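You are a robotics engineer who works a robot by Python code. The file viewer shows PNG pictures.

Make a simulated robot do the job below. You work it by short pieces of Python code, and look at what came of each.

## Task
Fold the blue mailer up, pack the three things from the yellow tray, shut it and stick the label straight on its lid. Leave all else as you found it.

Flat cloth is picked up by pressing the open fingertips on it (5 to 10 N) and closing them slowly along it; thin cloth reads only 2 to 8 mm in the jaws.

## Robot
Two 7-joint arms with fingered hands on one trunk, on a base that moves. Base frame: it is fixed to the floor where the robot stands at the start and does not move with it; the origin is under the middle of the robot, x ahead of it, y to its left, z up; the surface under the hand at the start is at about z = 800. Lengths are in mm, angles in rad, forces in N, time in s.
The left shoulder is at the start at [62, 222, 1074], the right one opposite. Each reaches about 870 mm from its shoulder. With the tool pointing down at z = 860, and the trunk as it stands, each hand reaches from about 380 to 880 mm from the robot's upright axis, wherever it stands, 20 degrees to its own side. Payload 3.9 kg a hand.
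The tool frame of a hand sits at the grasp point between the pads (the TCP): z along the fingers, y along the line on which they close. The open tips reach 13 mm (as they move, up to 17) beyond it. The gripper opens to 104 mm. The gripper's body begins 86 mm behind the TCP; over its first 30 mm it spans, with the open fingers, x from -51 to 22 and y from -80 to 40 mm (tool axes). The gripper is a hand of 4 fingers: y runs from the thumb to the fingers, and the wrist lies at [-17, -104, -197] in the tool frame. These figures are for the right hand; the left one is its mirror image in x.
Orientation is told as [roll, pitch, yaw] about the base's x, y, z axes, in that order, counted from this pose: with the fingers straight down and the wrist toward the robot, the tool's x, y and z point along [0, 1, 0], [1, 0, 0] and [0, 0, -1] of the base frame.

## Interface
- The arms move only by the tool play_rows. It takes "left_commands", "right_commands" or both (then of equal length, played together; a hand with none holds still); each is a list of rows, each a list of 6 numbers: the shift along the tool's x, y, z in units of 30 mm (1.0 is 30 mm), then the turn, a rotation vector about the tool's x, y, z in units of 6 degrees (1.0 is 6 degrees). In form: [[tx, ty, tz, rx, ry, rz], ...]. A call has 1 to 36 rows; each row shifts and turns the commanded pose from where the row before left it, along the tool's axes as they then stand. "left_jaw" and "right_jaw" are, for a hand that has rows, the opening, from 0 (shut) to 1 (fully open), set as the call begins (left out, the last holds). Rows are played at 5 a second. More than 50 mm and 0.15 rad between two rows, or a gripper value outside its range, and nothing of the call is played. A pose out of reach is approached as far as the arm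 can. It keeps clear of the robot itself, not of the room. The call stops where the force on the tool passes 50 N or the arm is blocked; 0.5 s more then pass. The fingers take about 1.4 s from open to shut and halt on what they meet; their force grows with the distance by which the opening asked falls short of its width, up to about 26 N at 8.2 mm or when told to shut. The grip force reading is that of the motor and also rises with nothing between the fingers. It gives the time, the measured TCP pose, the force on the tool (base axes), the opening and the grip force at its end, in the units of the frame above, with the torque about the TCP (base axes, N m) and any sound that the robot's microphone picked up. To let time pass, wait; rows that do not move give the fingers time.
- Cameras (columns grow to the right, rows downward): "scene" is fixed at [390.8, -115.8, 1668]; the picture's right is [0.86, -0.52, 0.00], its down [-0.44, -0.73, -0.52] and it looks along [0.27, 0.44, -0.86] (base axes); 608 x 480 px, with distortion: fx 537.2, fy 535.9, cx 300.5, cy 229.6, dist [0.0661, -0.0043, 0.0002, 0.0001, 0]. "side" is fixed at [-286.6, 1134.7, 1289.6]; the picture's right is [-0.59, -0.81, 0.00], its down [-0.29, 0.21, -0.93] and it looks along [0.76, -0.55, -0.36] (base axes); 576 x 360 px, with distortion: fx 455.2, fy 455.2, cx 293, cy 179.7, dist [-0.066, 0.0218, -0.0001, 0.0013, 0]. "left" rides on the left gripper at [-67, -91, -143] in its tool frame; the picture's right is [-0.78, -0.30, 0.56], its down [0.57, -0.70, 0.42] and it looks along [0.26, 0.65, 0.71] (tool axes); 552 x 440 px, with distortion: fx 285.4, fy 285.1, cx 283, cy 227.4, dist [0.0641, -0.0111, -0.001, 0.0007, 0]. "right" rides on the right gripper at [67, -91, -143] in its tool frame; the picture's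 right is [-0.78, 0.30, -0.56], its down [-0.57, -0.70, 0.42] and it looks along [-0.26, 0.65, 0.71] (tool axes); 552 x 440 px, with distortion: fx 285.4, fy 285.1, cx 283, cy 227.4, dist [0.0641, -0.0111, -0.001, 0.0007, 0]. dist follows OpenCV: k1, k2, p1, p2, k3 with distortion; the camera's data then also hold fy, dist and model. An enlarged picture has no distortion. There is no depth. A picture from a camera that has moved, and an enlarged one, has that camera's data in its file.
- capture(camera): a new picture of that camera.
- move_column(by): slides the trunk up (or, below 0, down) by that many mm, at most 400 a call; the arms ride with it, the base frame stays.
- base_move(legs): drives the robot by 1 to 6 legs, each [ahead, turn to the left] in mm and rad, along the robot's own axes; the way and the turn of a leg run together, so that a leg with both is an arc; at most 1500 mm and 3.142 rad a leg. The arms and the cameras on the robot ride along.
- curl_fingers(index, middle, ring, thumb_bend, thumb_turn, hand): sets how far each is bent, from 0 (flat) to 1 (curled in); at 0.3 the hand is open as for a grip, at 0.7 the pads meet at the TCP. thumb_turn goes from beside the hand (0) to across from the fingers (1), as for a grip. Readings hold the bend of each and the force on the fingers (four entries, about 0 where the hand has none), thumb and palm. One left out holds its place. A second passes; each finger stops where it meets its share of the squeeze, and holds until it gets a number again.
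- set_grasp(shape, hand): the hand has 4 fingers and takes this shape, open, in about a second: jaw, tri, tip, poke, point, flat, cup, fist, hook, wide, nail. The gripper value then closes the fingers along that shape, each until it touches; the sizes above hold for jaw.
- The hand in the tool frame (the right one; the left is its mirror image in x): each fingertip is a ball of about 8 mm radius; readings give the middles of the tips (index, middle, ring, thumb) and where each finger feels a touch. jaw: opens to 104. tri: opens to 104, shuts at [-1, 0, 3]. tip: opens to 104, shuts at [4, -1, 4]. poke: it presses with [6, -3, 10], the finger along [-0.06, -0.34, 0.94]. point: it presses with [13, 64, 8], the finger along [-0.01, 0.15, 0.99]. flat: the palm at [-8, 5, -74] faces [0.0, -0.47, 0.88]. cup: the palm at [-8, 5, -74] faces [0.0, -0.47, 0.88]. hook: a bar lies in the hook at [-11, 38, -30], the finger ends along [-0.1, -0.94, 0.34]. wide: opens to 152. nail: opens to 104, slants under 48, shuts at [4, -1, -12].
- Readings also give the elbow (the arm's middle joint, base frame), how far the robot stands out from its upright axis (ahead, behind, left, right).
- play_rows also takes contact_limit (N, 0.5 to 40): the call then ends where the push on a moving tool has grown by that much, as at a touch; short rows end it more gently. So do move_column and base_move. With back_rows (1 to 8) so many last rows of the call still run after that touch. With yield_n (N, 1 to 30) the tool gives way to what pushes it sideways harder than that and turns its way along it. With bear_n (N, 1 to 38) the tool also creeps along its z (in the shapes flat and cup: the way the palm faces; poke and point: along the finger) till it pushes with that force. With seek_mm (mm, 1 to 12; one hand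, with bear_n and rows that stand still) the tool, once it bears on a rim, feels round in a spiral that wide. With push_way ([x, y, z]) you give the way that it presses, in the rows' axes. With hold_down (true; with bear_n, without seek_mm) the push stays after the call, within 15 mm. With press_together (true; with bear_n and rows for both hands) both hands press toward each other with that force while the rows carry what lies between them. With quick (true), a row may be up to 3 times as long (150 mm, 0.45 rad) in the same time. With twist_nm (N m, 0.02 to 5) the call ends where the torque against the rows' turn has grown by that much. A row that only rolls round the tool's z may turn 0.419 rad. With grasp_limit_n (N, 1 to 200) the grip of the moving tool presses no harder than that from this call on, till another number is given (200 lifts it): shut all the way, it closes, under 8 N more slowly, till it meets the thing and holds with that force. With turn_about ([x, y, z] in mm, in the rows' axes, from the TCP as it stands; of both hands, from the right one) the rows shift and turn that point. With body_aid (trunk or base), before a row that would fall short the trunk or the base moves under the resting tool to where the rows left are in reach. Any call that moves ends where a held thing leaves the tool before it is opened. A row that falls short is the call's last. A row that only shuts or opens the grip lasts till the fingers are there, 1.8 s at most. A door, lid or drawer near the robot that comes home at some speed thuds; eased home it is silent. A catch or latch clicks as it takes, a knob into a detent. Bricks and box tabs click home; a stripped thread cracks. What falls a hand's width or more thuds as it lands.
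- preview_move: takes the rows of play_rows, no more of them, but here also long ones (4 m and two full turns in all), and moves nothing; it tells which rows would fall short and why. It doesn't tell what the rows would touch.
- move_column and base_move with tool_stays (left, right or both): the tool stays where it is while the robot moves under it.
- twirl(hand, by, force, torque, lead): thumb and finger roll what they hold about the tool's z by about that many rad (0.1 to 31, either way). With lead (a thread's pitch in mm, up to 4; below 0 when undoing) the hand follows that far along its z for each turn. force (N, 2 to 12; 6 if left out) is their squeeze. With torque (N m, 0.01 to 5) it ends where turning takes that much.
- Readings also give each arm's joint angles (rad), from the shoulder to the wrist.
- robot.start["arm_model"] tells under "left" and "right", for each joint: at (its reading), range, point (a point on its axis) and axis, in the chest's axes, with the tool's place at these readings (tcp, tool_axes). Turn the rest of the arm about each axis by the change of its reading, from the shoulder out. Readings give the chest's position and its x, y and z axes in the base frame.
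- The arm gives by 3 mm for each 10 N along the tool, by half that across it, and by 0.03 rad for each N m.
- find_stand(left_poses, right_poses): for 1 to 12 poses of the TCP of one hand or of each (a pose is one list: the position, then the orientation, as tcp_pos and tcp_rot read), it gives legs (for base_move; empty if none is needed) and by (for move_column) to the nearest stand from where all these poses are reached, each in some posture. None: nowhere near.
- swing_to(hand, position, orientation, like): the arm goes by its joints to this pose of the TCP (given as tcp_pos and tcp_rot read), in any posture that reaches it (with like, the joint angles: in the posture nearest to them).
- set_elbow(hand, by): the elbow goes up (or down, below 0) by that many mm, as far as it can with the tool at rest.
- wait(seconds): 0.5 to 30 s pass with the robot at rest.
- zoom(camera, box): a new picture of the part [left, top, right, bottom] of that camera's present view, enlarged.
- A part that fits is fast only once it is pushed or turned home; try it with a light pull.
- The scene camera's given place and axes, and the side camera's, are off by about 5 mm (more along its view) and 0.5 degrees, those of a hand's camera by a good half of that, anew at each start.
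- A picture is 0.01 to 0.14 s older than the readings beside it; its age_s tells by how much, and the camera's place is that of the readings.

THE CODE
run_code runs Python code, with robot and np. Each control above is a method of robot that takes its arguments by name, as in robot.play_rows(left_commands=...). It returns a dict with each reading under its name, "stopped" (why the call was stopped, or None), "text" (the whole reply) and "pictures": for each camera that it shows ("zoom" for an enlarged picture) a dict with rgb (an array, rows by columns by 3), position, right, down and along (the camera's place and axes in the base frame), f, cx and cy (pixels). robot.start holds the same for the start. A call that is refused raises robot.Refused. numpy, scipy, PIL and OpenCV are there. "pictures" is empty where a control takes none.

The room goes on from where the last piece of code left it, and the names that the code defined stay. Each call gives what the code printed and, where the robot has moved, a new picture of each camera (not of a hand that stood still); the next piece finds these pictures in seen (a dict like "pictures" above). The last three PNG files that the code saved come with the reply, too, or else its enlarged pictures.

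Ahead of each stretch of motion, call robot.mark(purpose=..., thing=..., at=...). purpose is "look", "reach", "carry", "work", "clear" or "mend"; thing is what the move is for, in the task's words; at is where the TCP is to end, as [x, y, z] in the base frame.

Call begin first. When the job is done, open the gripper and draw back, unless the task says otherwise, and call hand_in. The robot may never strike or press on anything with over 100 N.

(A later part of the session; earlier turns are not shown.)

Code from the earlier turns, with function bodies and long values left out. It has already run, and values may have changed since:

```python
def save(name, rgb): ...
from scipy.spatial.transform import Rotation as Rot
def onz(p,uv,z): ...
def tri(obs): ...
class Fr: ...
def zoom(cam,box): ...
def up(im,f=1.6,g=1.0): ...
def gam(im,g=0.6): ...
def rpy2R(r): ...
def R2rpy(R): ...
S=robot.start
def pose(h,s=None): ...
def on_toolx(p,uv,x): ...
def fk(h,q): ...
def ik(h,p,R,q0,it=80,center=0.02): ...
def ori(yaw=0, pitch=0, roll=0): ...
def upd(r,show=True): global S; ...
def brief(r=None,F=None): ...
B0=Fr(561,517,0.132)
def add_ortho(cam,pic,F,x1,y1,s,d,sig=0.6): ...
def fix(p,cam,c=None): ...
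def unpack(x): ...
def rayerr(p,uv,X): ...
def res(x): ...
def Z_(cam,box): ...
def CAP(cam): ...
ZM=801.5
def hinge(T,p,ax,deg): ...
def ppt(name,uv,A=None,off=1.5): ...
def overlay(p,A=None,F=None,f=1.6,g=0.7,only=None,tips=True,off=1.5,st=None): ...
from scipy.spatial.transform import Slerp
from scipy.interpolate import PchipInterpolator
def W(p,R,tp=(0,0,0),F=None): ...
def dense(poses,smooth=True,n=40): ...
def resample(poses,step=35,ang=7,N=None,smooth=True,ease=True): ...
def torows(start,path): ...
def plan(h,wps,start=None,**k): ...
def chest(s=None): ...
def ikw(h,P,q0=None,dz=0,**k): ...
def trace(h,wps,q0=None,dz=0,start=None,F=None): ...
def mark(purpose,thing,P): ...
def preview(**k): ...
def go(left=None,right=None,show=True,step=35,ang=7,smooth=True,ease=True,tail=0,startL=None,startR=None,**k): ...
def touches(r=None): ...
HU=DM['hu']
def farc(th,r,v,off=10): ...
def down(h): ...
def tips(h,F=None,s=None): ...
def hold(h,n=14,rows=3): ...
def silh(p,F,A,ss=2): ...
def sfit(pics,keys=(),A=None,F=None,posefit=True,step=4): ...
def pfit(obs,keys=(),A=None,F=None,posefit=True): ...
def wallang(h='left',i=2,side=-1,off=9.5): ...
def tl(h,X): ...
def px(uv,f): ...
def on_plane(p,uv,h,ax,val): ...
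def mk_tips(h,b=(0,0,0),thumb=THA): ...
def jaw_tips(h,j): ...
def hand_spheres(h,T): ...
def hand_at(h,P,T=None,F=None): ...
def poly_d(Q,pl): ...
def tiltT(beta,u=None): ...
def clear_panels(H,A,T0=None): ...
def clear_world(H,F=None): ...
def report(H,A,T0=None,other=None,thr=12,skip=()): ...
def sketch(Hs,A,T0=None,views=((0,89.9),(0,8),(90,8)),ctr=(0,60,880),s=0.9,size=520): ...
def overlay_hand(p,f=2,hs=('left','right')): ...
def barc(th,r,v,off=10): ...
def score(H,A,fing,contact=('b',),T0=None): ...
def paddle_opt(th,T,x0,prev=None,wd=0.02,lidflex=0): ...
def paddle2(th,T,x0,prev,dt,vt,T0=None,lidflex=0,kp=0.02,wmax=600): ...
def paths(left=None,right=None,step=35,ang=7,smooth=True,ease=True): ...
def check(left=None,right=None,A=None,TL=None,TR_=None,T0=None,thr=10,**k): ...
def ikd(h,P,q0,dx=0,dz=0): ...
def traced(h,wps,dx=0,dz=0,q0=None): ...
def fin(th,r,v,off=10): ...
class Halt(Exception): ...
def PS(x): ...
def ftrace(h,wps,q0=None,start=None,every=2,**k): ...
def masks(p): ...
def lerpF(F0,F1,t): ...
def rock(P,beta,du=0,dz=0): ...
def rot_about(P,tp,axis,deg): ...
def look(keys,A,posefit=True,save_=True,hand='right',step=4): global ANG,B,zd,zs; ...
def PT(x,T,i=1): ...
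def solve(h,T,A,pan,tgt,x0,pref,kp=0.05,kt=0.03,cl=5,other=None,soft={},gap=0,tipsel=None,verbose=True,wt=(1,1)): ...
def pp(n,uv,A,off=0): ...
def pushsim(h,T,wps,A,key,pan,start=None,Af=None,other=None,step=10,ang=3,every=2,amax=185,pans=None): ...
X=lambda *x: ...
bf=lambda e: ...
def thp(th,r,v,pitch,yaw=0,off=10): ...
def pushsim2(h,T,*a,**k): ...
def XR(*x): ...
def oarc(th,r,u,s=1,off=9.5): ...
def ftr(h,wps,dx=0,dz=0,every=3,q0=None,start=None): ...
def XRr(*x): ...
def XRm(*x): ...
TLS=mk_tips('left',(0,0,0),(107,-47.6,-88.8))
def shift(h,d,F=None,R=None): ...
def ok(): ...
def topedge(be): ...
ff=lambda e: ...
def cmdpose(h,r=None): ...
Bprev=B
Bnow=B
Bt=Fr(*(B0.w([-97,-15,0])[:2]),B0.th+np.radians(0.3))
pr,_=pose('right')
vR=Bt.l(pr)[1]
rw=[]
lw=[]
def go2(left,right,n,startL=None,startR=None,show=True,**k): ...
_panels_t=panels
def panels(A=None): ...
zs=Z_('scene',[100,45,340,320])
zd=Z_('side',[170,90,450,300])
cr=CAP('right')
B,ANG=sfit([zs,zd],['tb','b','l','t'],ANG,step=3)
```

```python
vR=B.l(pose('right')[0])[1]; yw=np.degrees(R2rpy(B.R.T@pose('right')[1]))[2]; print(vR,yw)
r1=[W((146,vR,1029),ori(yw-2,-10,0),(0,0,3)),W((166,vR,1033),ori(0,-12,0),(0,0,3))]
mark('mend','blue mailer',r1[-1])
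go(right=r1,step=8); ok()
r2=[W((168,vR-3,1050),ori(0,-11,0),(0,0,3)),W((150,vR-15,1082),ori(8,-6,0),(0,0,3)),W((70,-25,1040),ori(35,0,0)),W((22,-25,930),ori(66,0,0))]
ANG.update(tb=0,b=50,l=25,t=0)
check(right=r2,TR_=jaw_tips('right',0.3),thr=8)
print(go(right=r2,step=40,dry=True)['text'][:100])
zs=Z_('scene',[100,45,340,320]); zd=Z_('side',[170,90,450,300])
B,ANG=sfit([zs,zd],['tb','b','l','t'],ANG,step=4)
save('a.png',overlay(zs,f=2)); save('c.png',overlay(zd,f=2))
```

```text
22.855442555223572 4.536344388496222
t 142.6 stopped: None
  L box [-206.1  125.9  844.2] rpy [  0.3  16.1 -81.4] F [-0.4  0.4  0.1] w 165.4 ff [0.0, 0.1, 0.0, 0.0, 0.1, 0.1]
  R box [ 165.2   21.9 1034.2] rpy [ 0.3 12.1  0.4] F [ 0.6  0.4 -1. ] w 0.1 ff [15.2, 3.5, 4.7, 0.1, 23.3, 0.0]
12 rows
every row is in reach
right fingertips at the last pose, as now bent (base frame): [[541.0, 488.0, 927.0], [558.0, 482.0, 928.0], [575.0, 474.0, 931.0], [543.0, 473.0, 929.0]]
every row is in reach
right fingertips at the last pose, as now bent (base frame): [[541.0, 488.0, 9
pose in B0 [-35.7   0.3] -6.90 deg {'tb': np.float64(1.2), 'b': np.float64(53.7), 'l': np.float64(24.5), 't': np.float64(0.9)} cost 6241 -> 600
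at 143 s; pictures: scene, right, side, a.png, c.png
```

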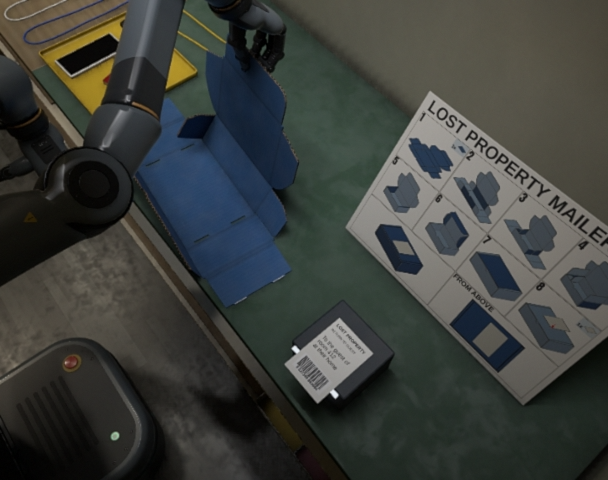

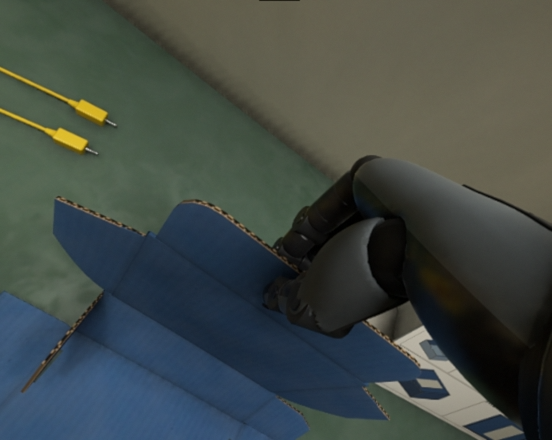

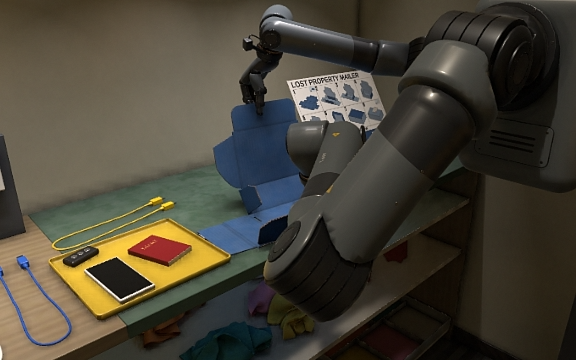

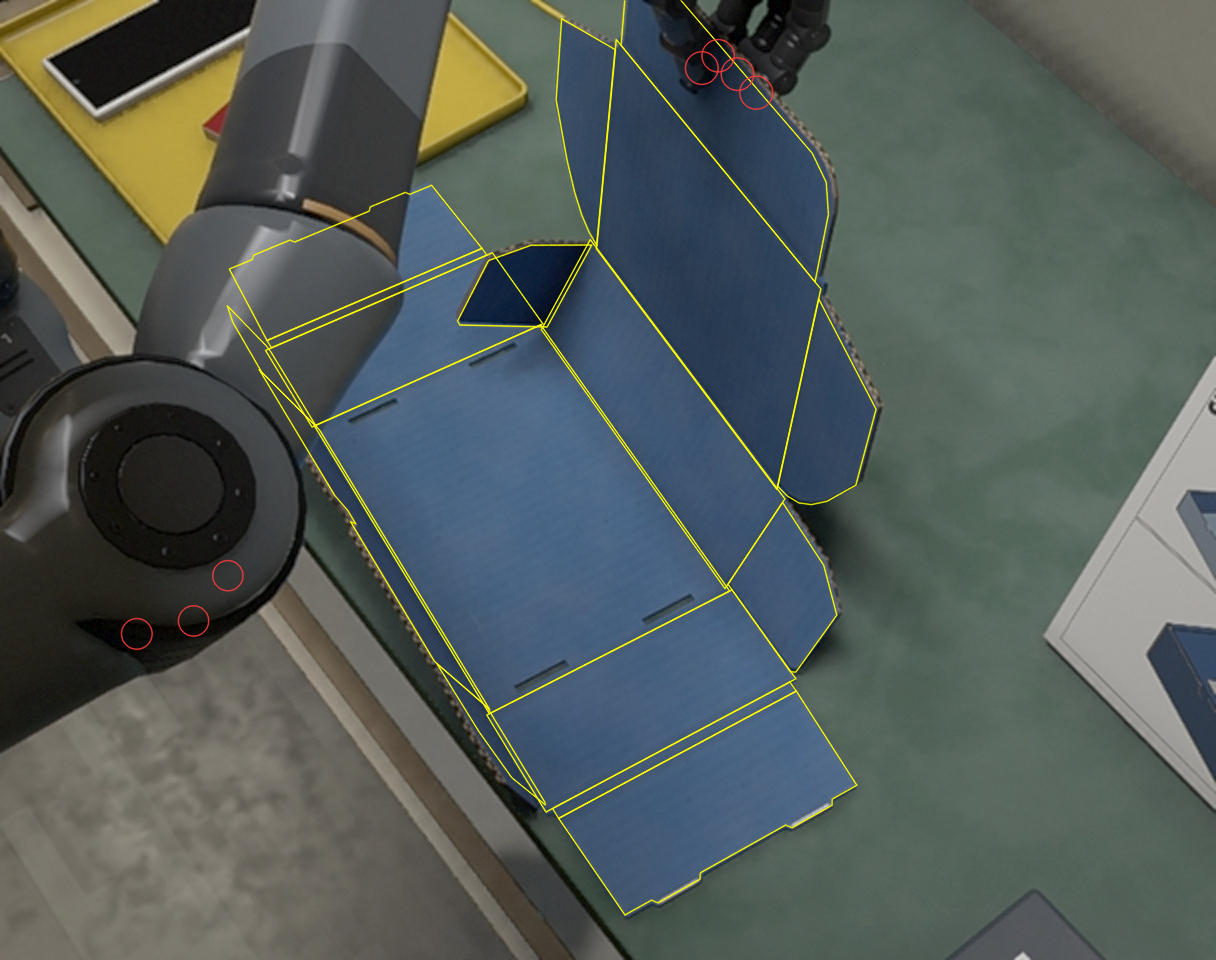

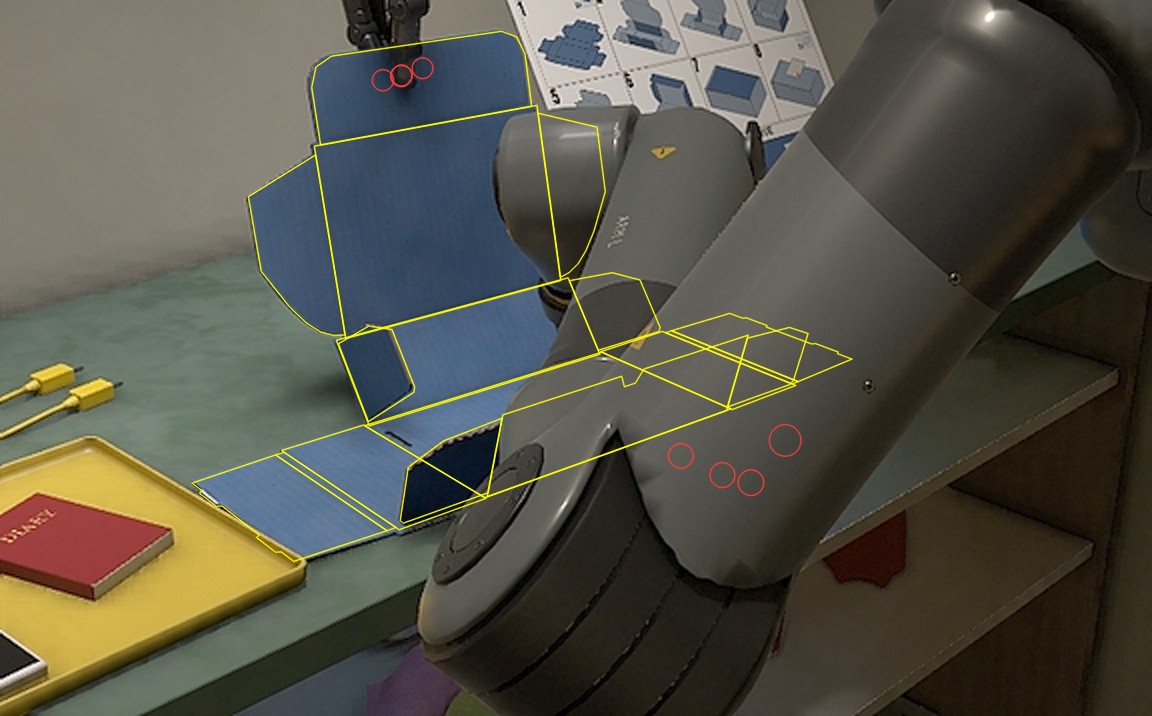

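```python
Bt=Fr(*(B0.w([-98,-15,0])[:2]),B0.th+np.radians(0.5))
p,R=pose('right'); pl_=B.l(p); Rl=B.R.T@R
def carry(s,dz):
    F=lerpF(B,Bt,s); return (F.w(pl_+[0,0,dz]),F.R@Rl)
rw=[carry(0.05,9),carry(0.5,12),carry(1.0,9),carry(1.03,-1)]
lw=[W((-132,70,840),ori(-83,-13,0),TLS[1],F=Bt),W((-140,115,838),ori(-77,-6,0),TLS[1],F=Bt),W((-138,148,832),ori(-72,-1,0),TLS[1],F=Bt),W((-134,152,828),ori(-71,0,0),TLS[1],F=Bt)]
print(go2(lw,rw,[2,3,3,2],dry=True)['text'][:40])
mark('mend','blue mailer',rw[-1])
go2(lw,rw,[2,3,3,2]); ok()
B=Bt; ANG.update(tb=0)
zs=Z_('scene',[60,45,380,330]); zd=Z_('side',[170,90,450,300])
B,ANG=sfit([zs,zd],['b','l'],ANG,step=4)
save('a.png',overlay(zs,f=2)); save('c.png',overlay(zd,f=2))
```

```text
every row is in reach
left fingertips at the last pose, as now bent (base frame): [[280.0, 613.0, 833.0], [309.0, 616.0, 828.0], [330.0, 637.0, 832.0], [133.0, 696.0, 898.0]]
right fingertips at the last pose, as now bent (base frame): [[623.0, 542.0, 1029.0], [627.0, 525.0, 1029.0], [629.0, 506.0, 1033.0], [611.0, 533.0, 1033.0]]
every row is in reach
left fingertips at
t 145.1 stopped: None
  L box [-271.1  199.7  808.4] rpy [ -0.3   0.1 -63.5] F [-0.1  0.   0.5] w 165.4 ff [0.1, 0.1, 0.0, 0.1, 0.1, 0.1]
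  R box [  93.6   21.5 1036.7] rpy [ 0.1 11.9 10.2] F [2.4 1.5 4.7] w 0.1 ff [17.8, 3.3, 3.6, 0.0, 24.0, 0.0]
pose in B0 [-75.3  -7.8] -1.09 deg {'b': np.float64(49.5), 'l': np.float64(39.7)} cost 6161 -> 892
at 145 s; pictures: scene, right, left, side, a.png, c.png
```

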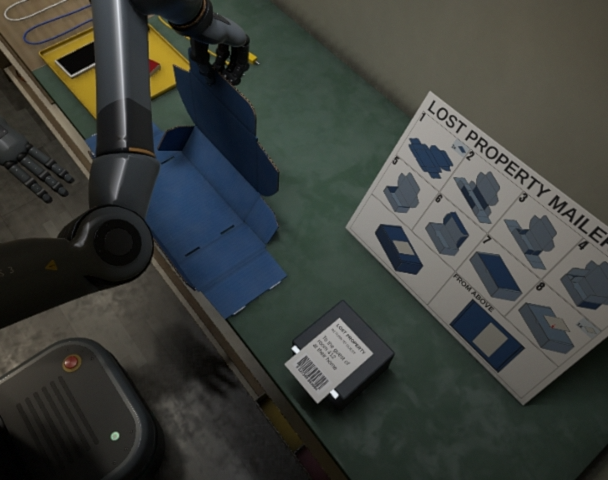

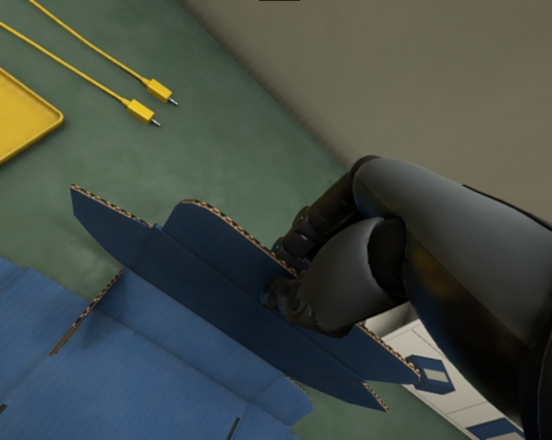

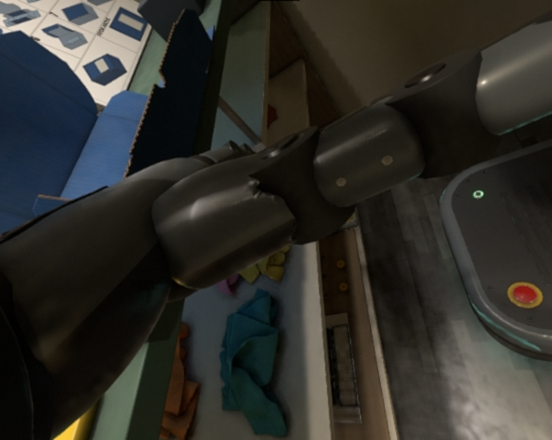

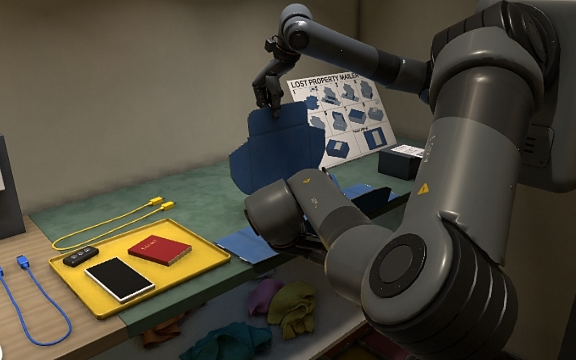

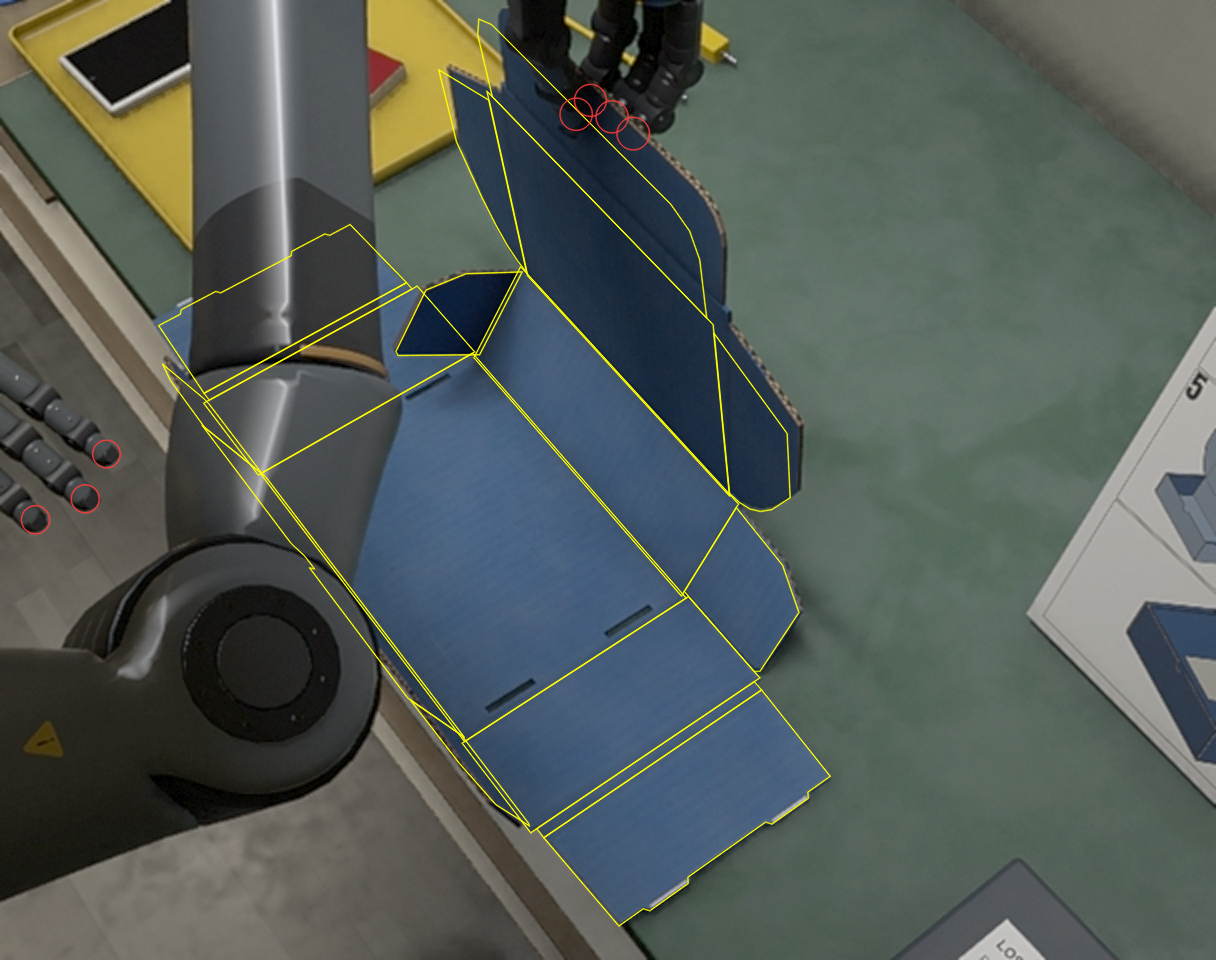

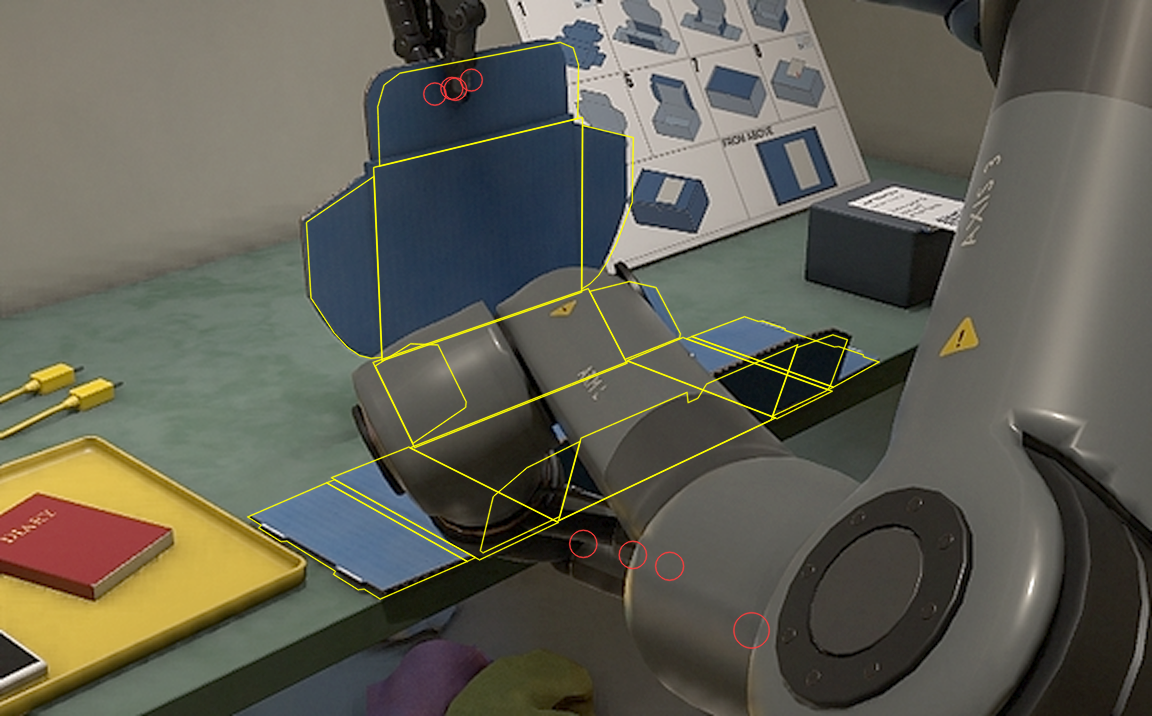

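```python
p,R=pose('right'); Rz=Rot.from_euler('z',1.3,degrees=True).as_matrix()
rw=[(p+B0.R@[-3,0,10],R),(p+B0.R@[-16,-3,12],Rz@R),(p+B0.R@[-26,-5,9],Rz@R)]
mark('mend','blue mailer',rw[-1])
go2(None,rw,[2,2,2],startR=cmdpose('right')); ok()
B=Fr(*(B0.w([-97,-12,0])[:2]),B0.th); ANG.update(l=30,b=53,t=-4)
zs=Z_('scene',[60,45,380,330]); zd=Z_('side',[170,90,450,300])
B,ANG=sfit([zs,zd],['b','l','t'],ANG,step=4)
save('a.png',overlay(zs,f=2))
```

```text
t 146.8 stopped: None
  L box [-210.2  235.3  808.2] rpy [ -0.3   0.1 -69.3] F [ 0.1  0.1 -0.6] w 165.4 ff [0.0, 0.0, 0.0, 0.1, 0.0, 0.0]
  R box [ 112.4   14.8 1045.5] rpy [ 0.1 11.9  5.7] F [ 1.  -0.4  1.8] w 0.1 ff [18.0, 2.7, 3.5, 0.1, 23.7, 0.1]
pose in B0 [-88.2 -16.8] 0.38 deg {'b': np.float64(60.3), 'l': np.float64(29.6), 't': np.float64(-11.4)} cost 3248 -> 477
at 147 s; pictures: scene, right, side, a.png
```

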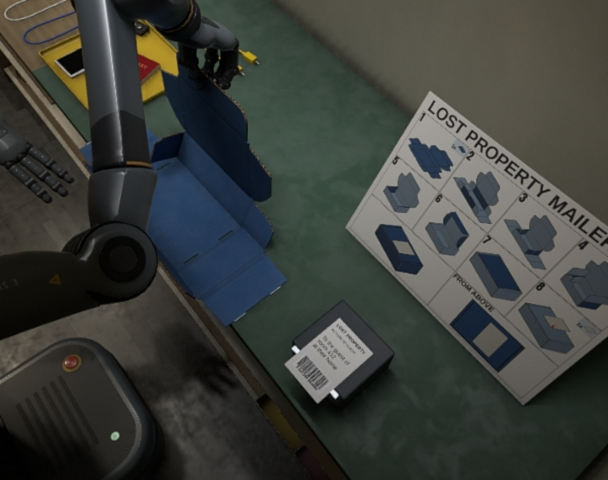

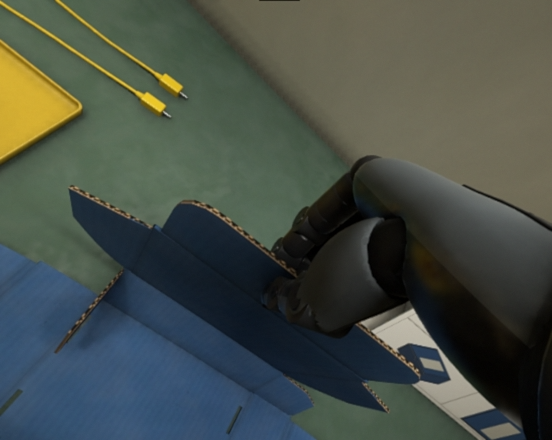

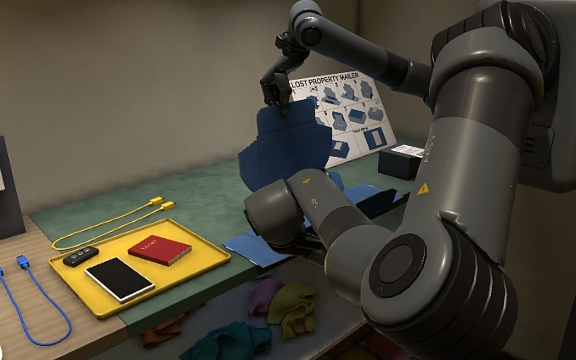

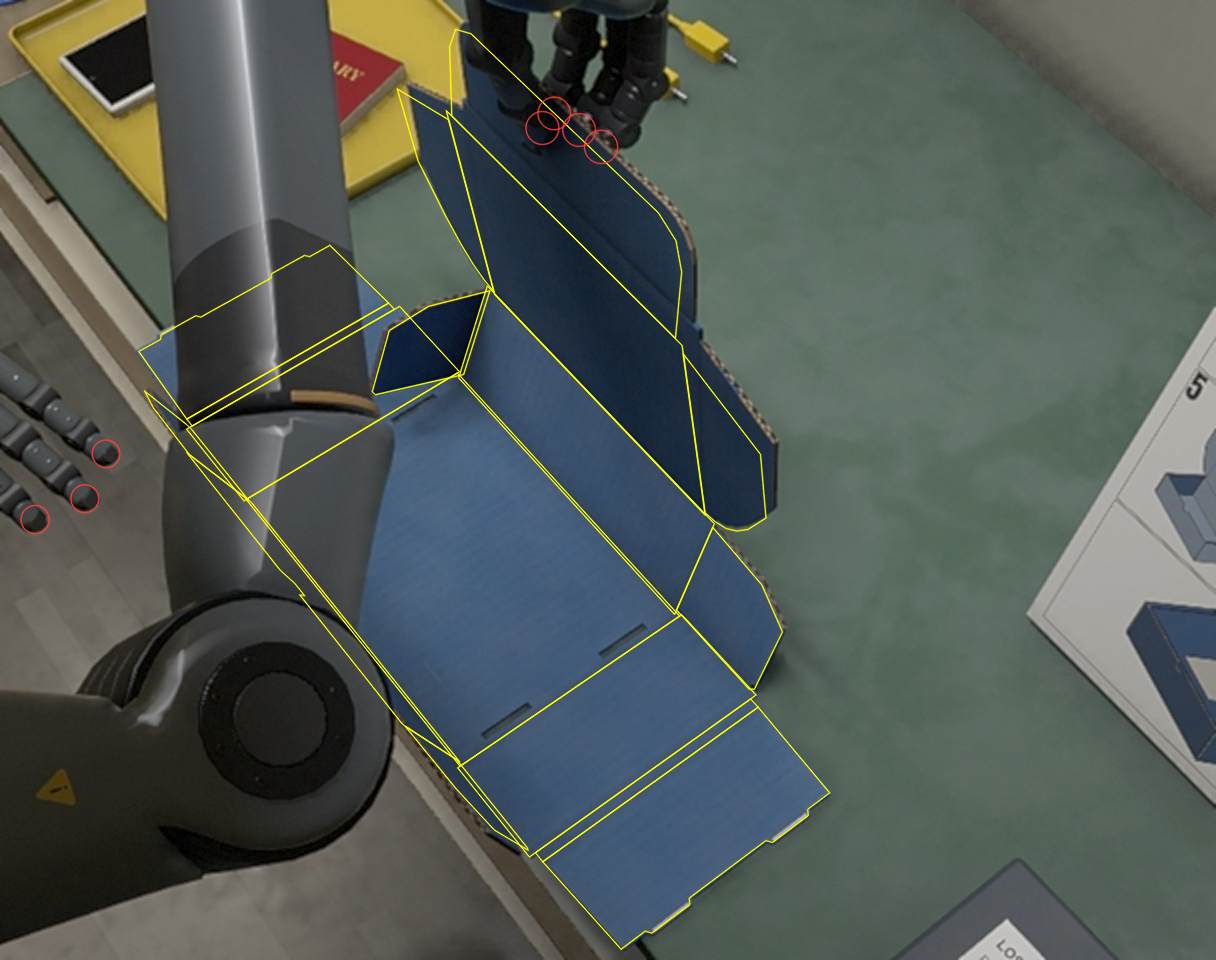

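```python
p,R=pose('right'); pb=B.l(p); print(pb)
ANG.update(b=51,l=22,t=-3)
r2=[W(pb+[14,0,4],ori(3,-12,0)),W(pb+[30,-4,22],ori(3,-11,0)),W(pb+[22,-14,48],ori(10,-7,0)),W((70,-25,1040),ori(38,0,0)),W((18,-20,920),ori(70,0,0)),W((14,-16,835),ori(80,-0.5,1.5)),W((14,-16,816),ori(80,-0.5,1.5))]
TRJ=jaw_tips('right',0.2)
HRh=hand_at('right',r2[-1],TRJ)
ef_push=[X(-108,152,821,-71,0,0),X(-80,149,823,-72,0,0),X(-52,139,831,-73,-3,0),X(-37,118,836,-75,-8,0),X(-34,94,834,-78,-13,0),X(-32,70,832,-84,-16,0),X(-37,55,829,-88,-18,0)]
_=pushsim('left',TLS,ef_push,dict(ANG,efL=0),'efL','efL',Af=ff,other=HRh,step=6,ang=2,every=4)
check(right=r2,TR_=TRJ,thr=6,step=40)
print(go(right=r2,step=40,dry=True)['text'][:40])
mark('clear','blue mailer lid',r2[2])
upd(robot.play_rows(right_commands=[[0]*6]*1,right_jaw=0.25),False); print(S['stopped'],S['right_grip_width'])
```

```text
[ 125.689   20.892 1045.5  ]
0 [-141.  153.  826.] efL=0 gap 26  
4 [-118.  153.  821.] efL=0 gap 5  
8 [-96. 151. 821.] efL=15 ringT efL at [-97. 168.] edge0°  
12 [-74. 147. 823.] efL=36 ringT efL at [-95. 171.] edge0°  
16 [-55. 140. 830.] efL=54 ringT efL at [-98. 177.] edge0°  
20 [-41. 127. 835.] efL=80 midT efL at [-98. 151.] edge0°  
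24 [-35. 106. 836.] efL=115 idxT efL at [-107.  129.] edge0°  
28 [-33.  84. 834.] efL=144 idxT efL at [-103.  142.] edge0°  
32 [-35.  61. 830.] efL=160 idxT efL at [-100.  156.] edge0°  
33 [-37.  55. 829.] efL=164 idxT efL at [-100.  160.] edge0°  
0 L:  | R: t[mid2 -7 mid3 -6 idx2 -4 ring3 -4]
14 L:  | R: base[midT 0 idxT 1 thT 2 ringT 3] table[midT 3 idxT 4 thT 5 ringT 6]
15 rows
every row is in reach
right fingertips at the last pose, as now bent (base frame): [[483.0, 477.0, 811.0], [501.0, 478.0, 811.0], [520.0, 475.0, 814.0], [490.0, 464.0, 813.0]]
every row is in reach
right fingertips a
None 23.4
at 148 s; pictures: scene, right, side
```

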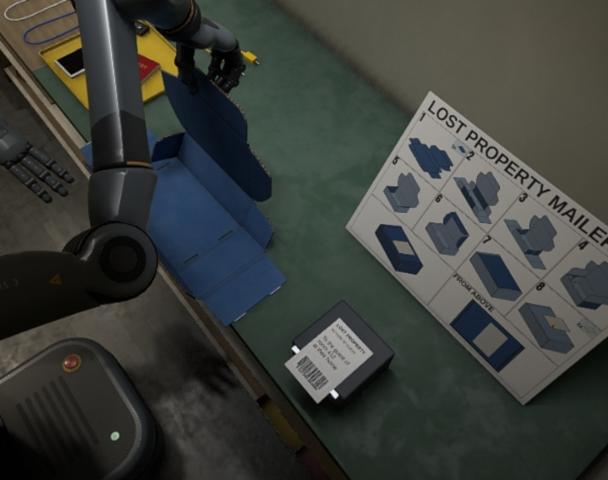

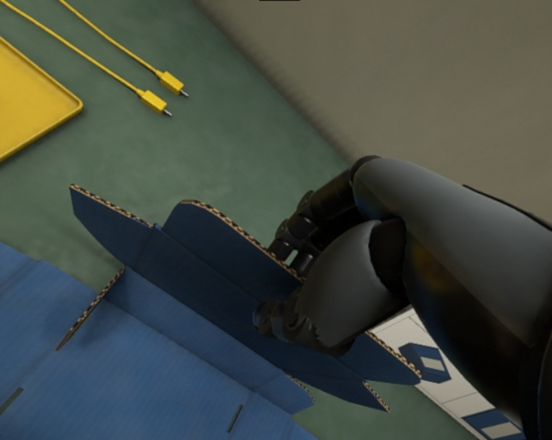

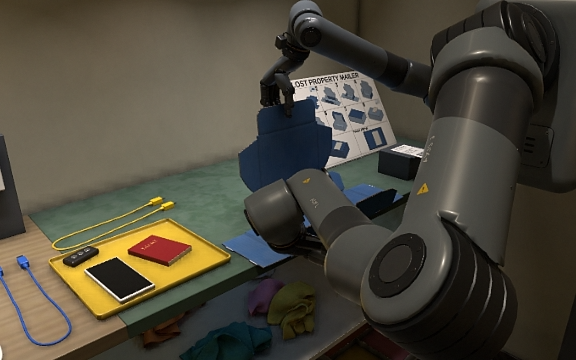

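```python
print(S['right_finger forces'])
r2=[W(pb+[4,0,20],ori(3,-12,0)),W(pb+[6,-8,46],ori(8,-8,0)),W((60,-25,1050),ori(38,0,0)),W((16,-20,920),ori(70,0,0)),W((14,-16,840),ori(80,-0.5,1.5)),W((14,-16,819),ori(80,-0.5,1.5))]
ANG.update(b=59,l=27,t=-5)
check(right=r2,TR_=jaw_tips('right',0.25),thr=6,step=40)
mark('reach','blue mailer base (hold down)',r2[-1])
go(right=r2,step=40); ok()
print(np.round(tips('right')))
look(['b','l','t'],ANG,hand='right',step=3)
```

```text
[0.1, 0.1, 0.0, 0.0, 0.0, 0.0]
3 L:  | R: t[midT 3 idxT 4]
4 L:  | R: t[ringT -1 ring3 -0 mid3 2 mid2 2]
5 L:  | R: t[ring2 3]
14 L:  | R: base[midT 3 idxT 4 thT 5 ringT 6]
15 rows
t 151.7 stopped: None
  L box [-191.1  249.4  808.3] rpy [ -0.3   0.1 -70.8] F [ 0.1  0.5 -0.4] w 165.4 ff [0.0, 0.0, 0.0, 0.0, 0.0, 0.0]
  R box [ 11.1 -15.6 817.6] rpy [ 1.4  0.4 80.2] F [-0.1 -1.   0.1] w 23.9 ff [0.1, 0.1, 0.0, 0.0, 0.0, 0.0]
[[  6.   7. 814.]
 [ 26.   2. 813.]
 [ 45.   0. 816.]
 [  8. -37. 815.]]
pose in B0 [-86.9 -11.8] 0.24 deg {'b': np.float64(73.1), 'l': np.float64(27.9), 't': np.float64(-3.1)} cost 16865 -> 2962
at 152 s; pictures: scene, right, side, a.png, b.png, c.png
```

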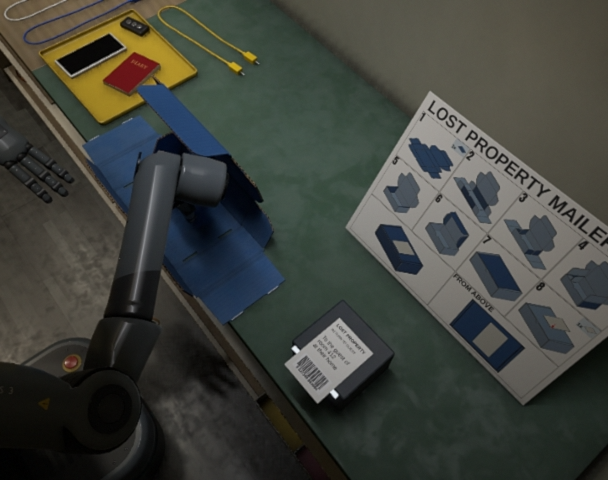

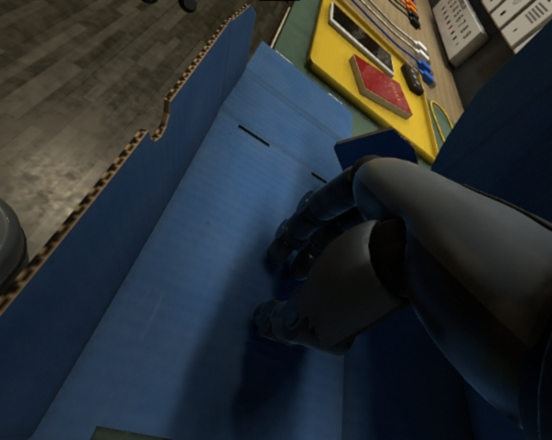

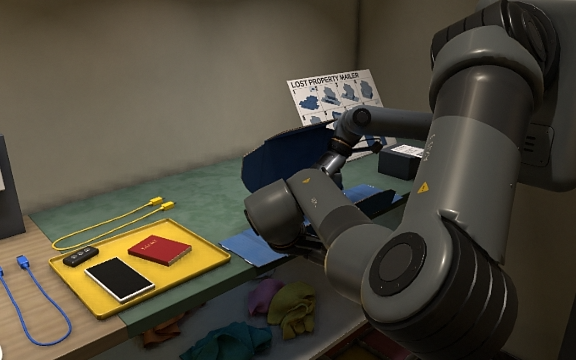

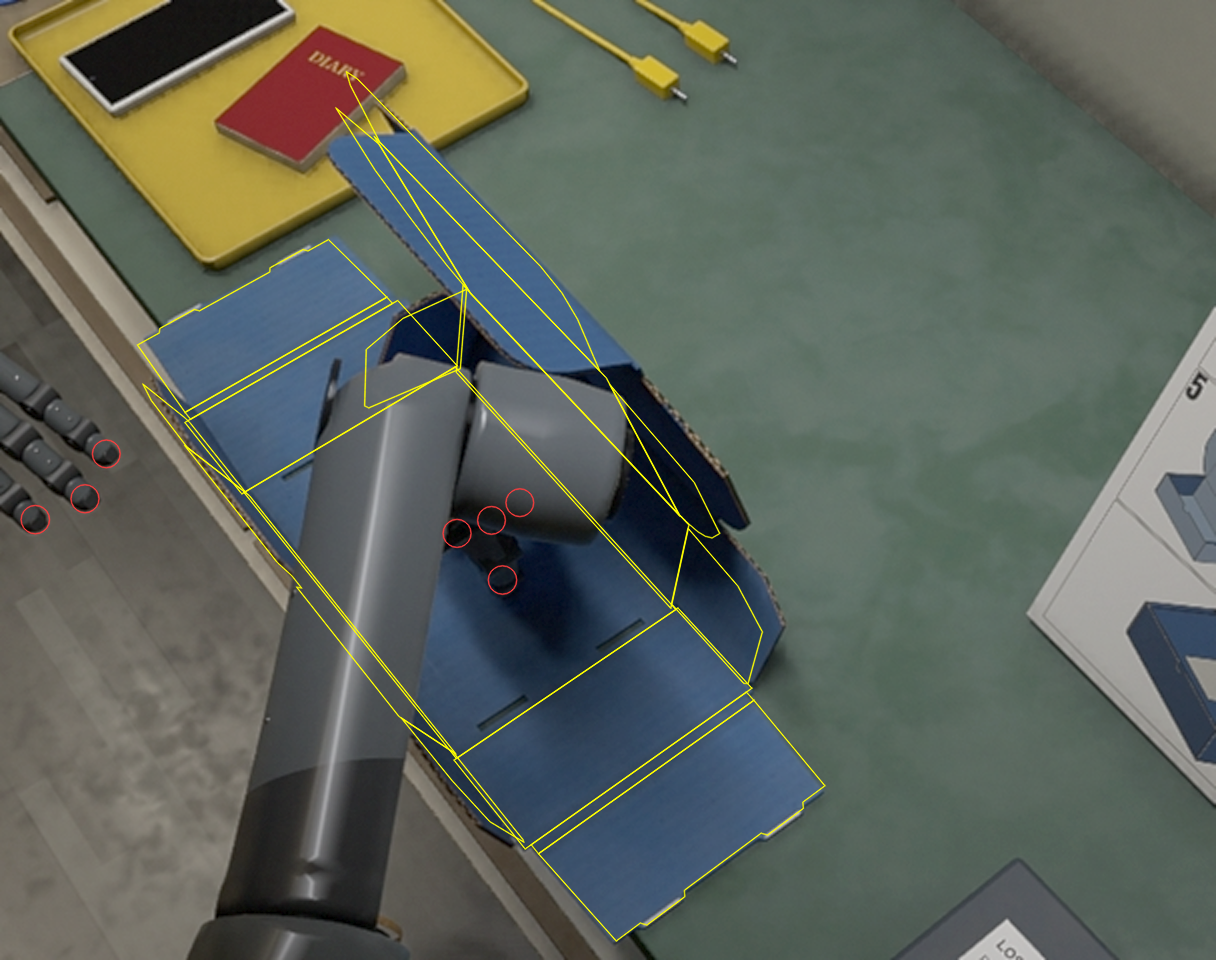

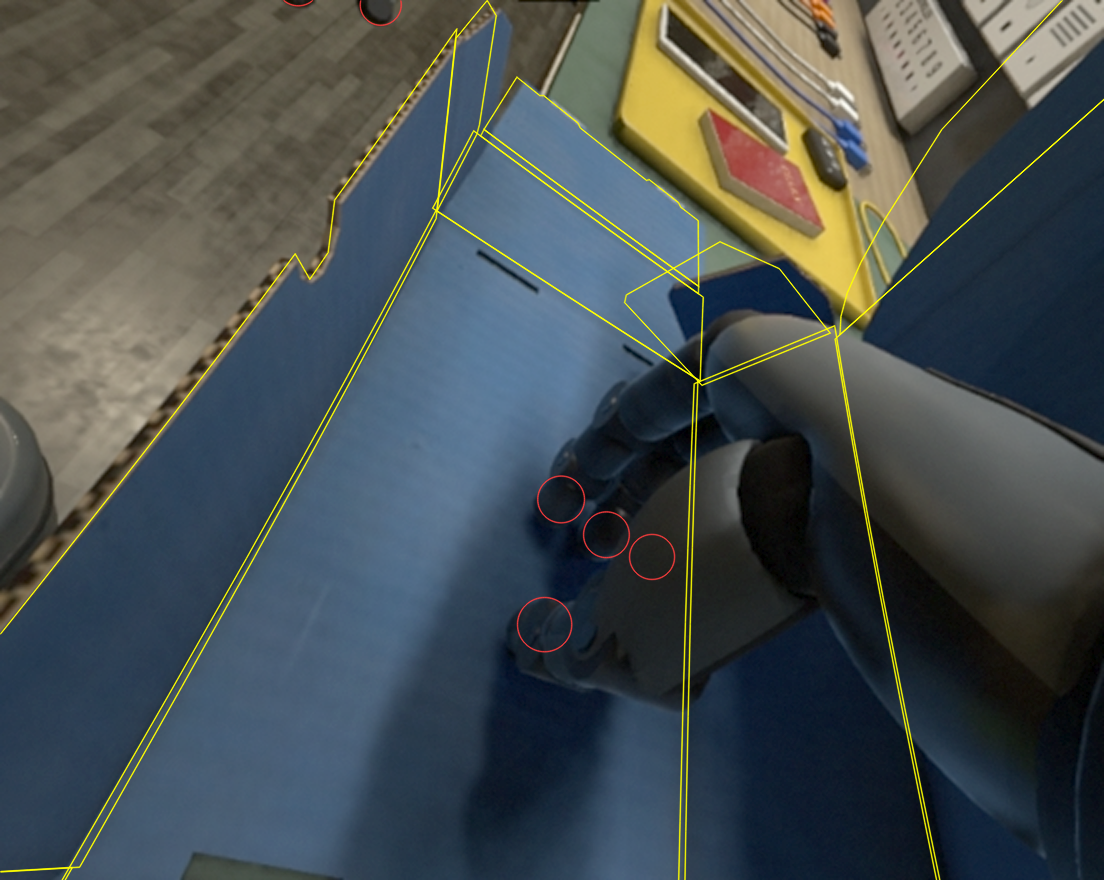

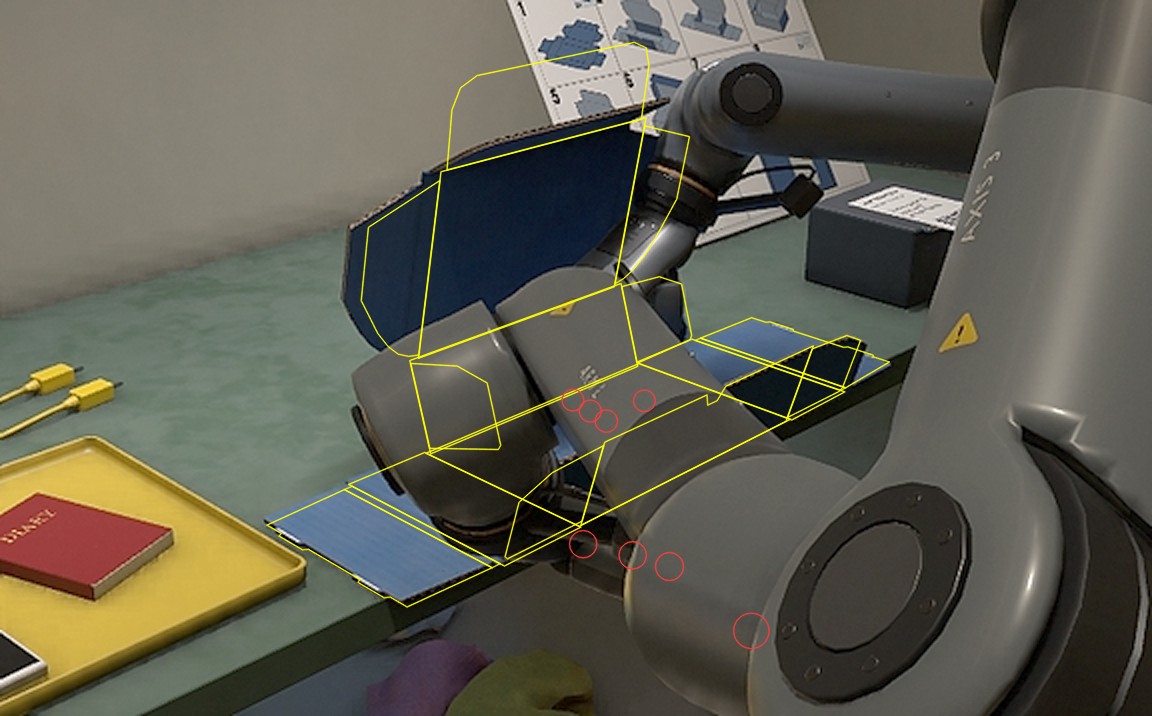

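```python
B=Fr(*(B0.w([-88.2,-16.8,0])[:2]),B0.th+np.radians(0.38)); ANG.update(b=60,l=36,t=70)
look(['b','l','t'],ANG,hand='right',step=5)
print(report(hand_at('right',pose('right')),ANG,thr=25))
```

```text
pose in B0 [-85.2 -11.6] -0.42 deg {'b': np.float64(63.1), 'l': np.float64(36.6), 't': np.float64(48.9)} cost 4192 -> 684
base[midT 2 idxT 3 thT 3 ringT 4] b[ringT 25] l[wrist 17 collar 24] t[wrist -13] dR[wrist 18] table[midT 5 idxT 6 thT 6 ringT 7]
at 152 s; pictures: a.png, b.png, c.png
```

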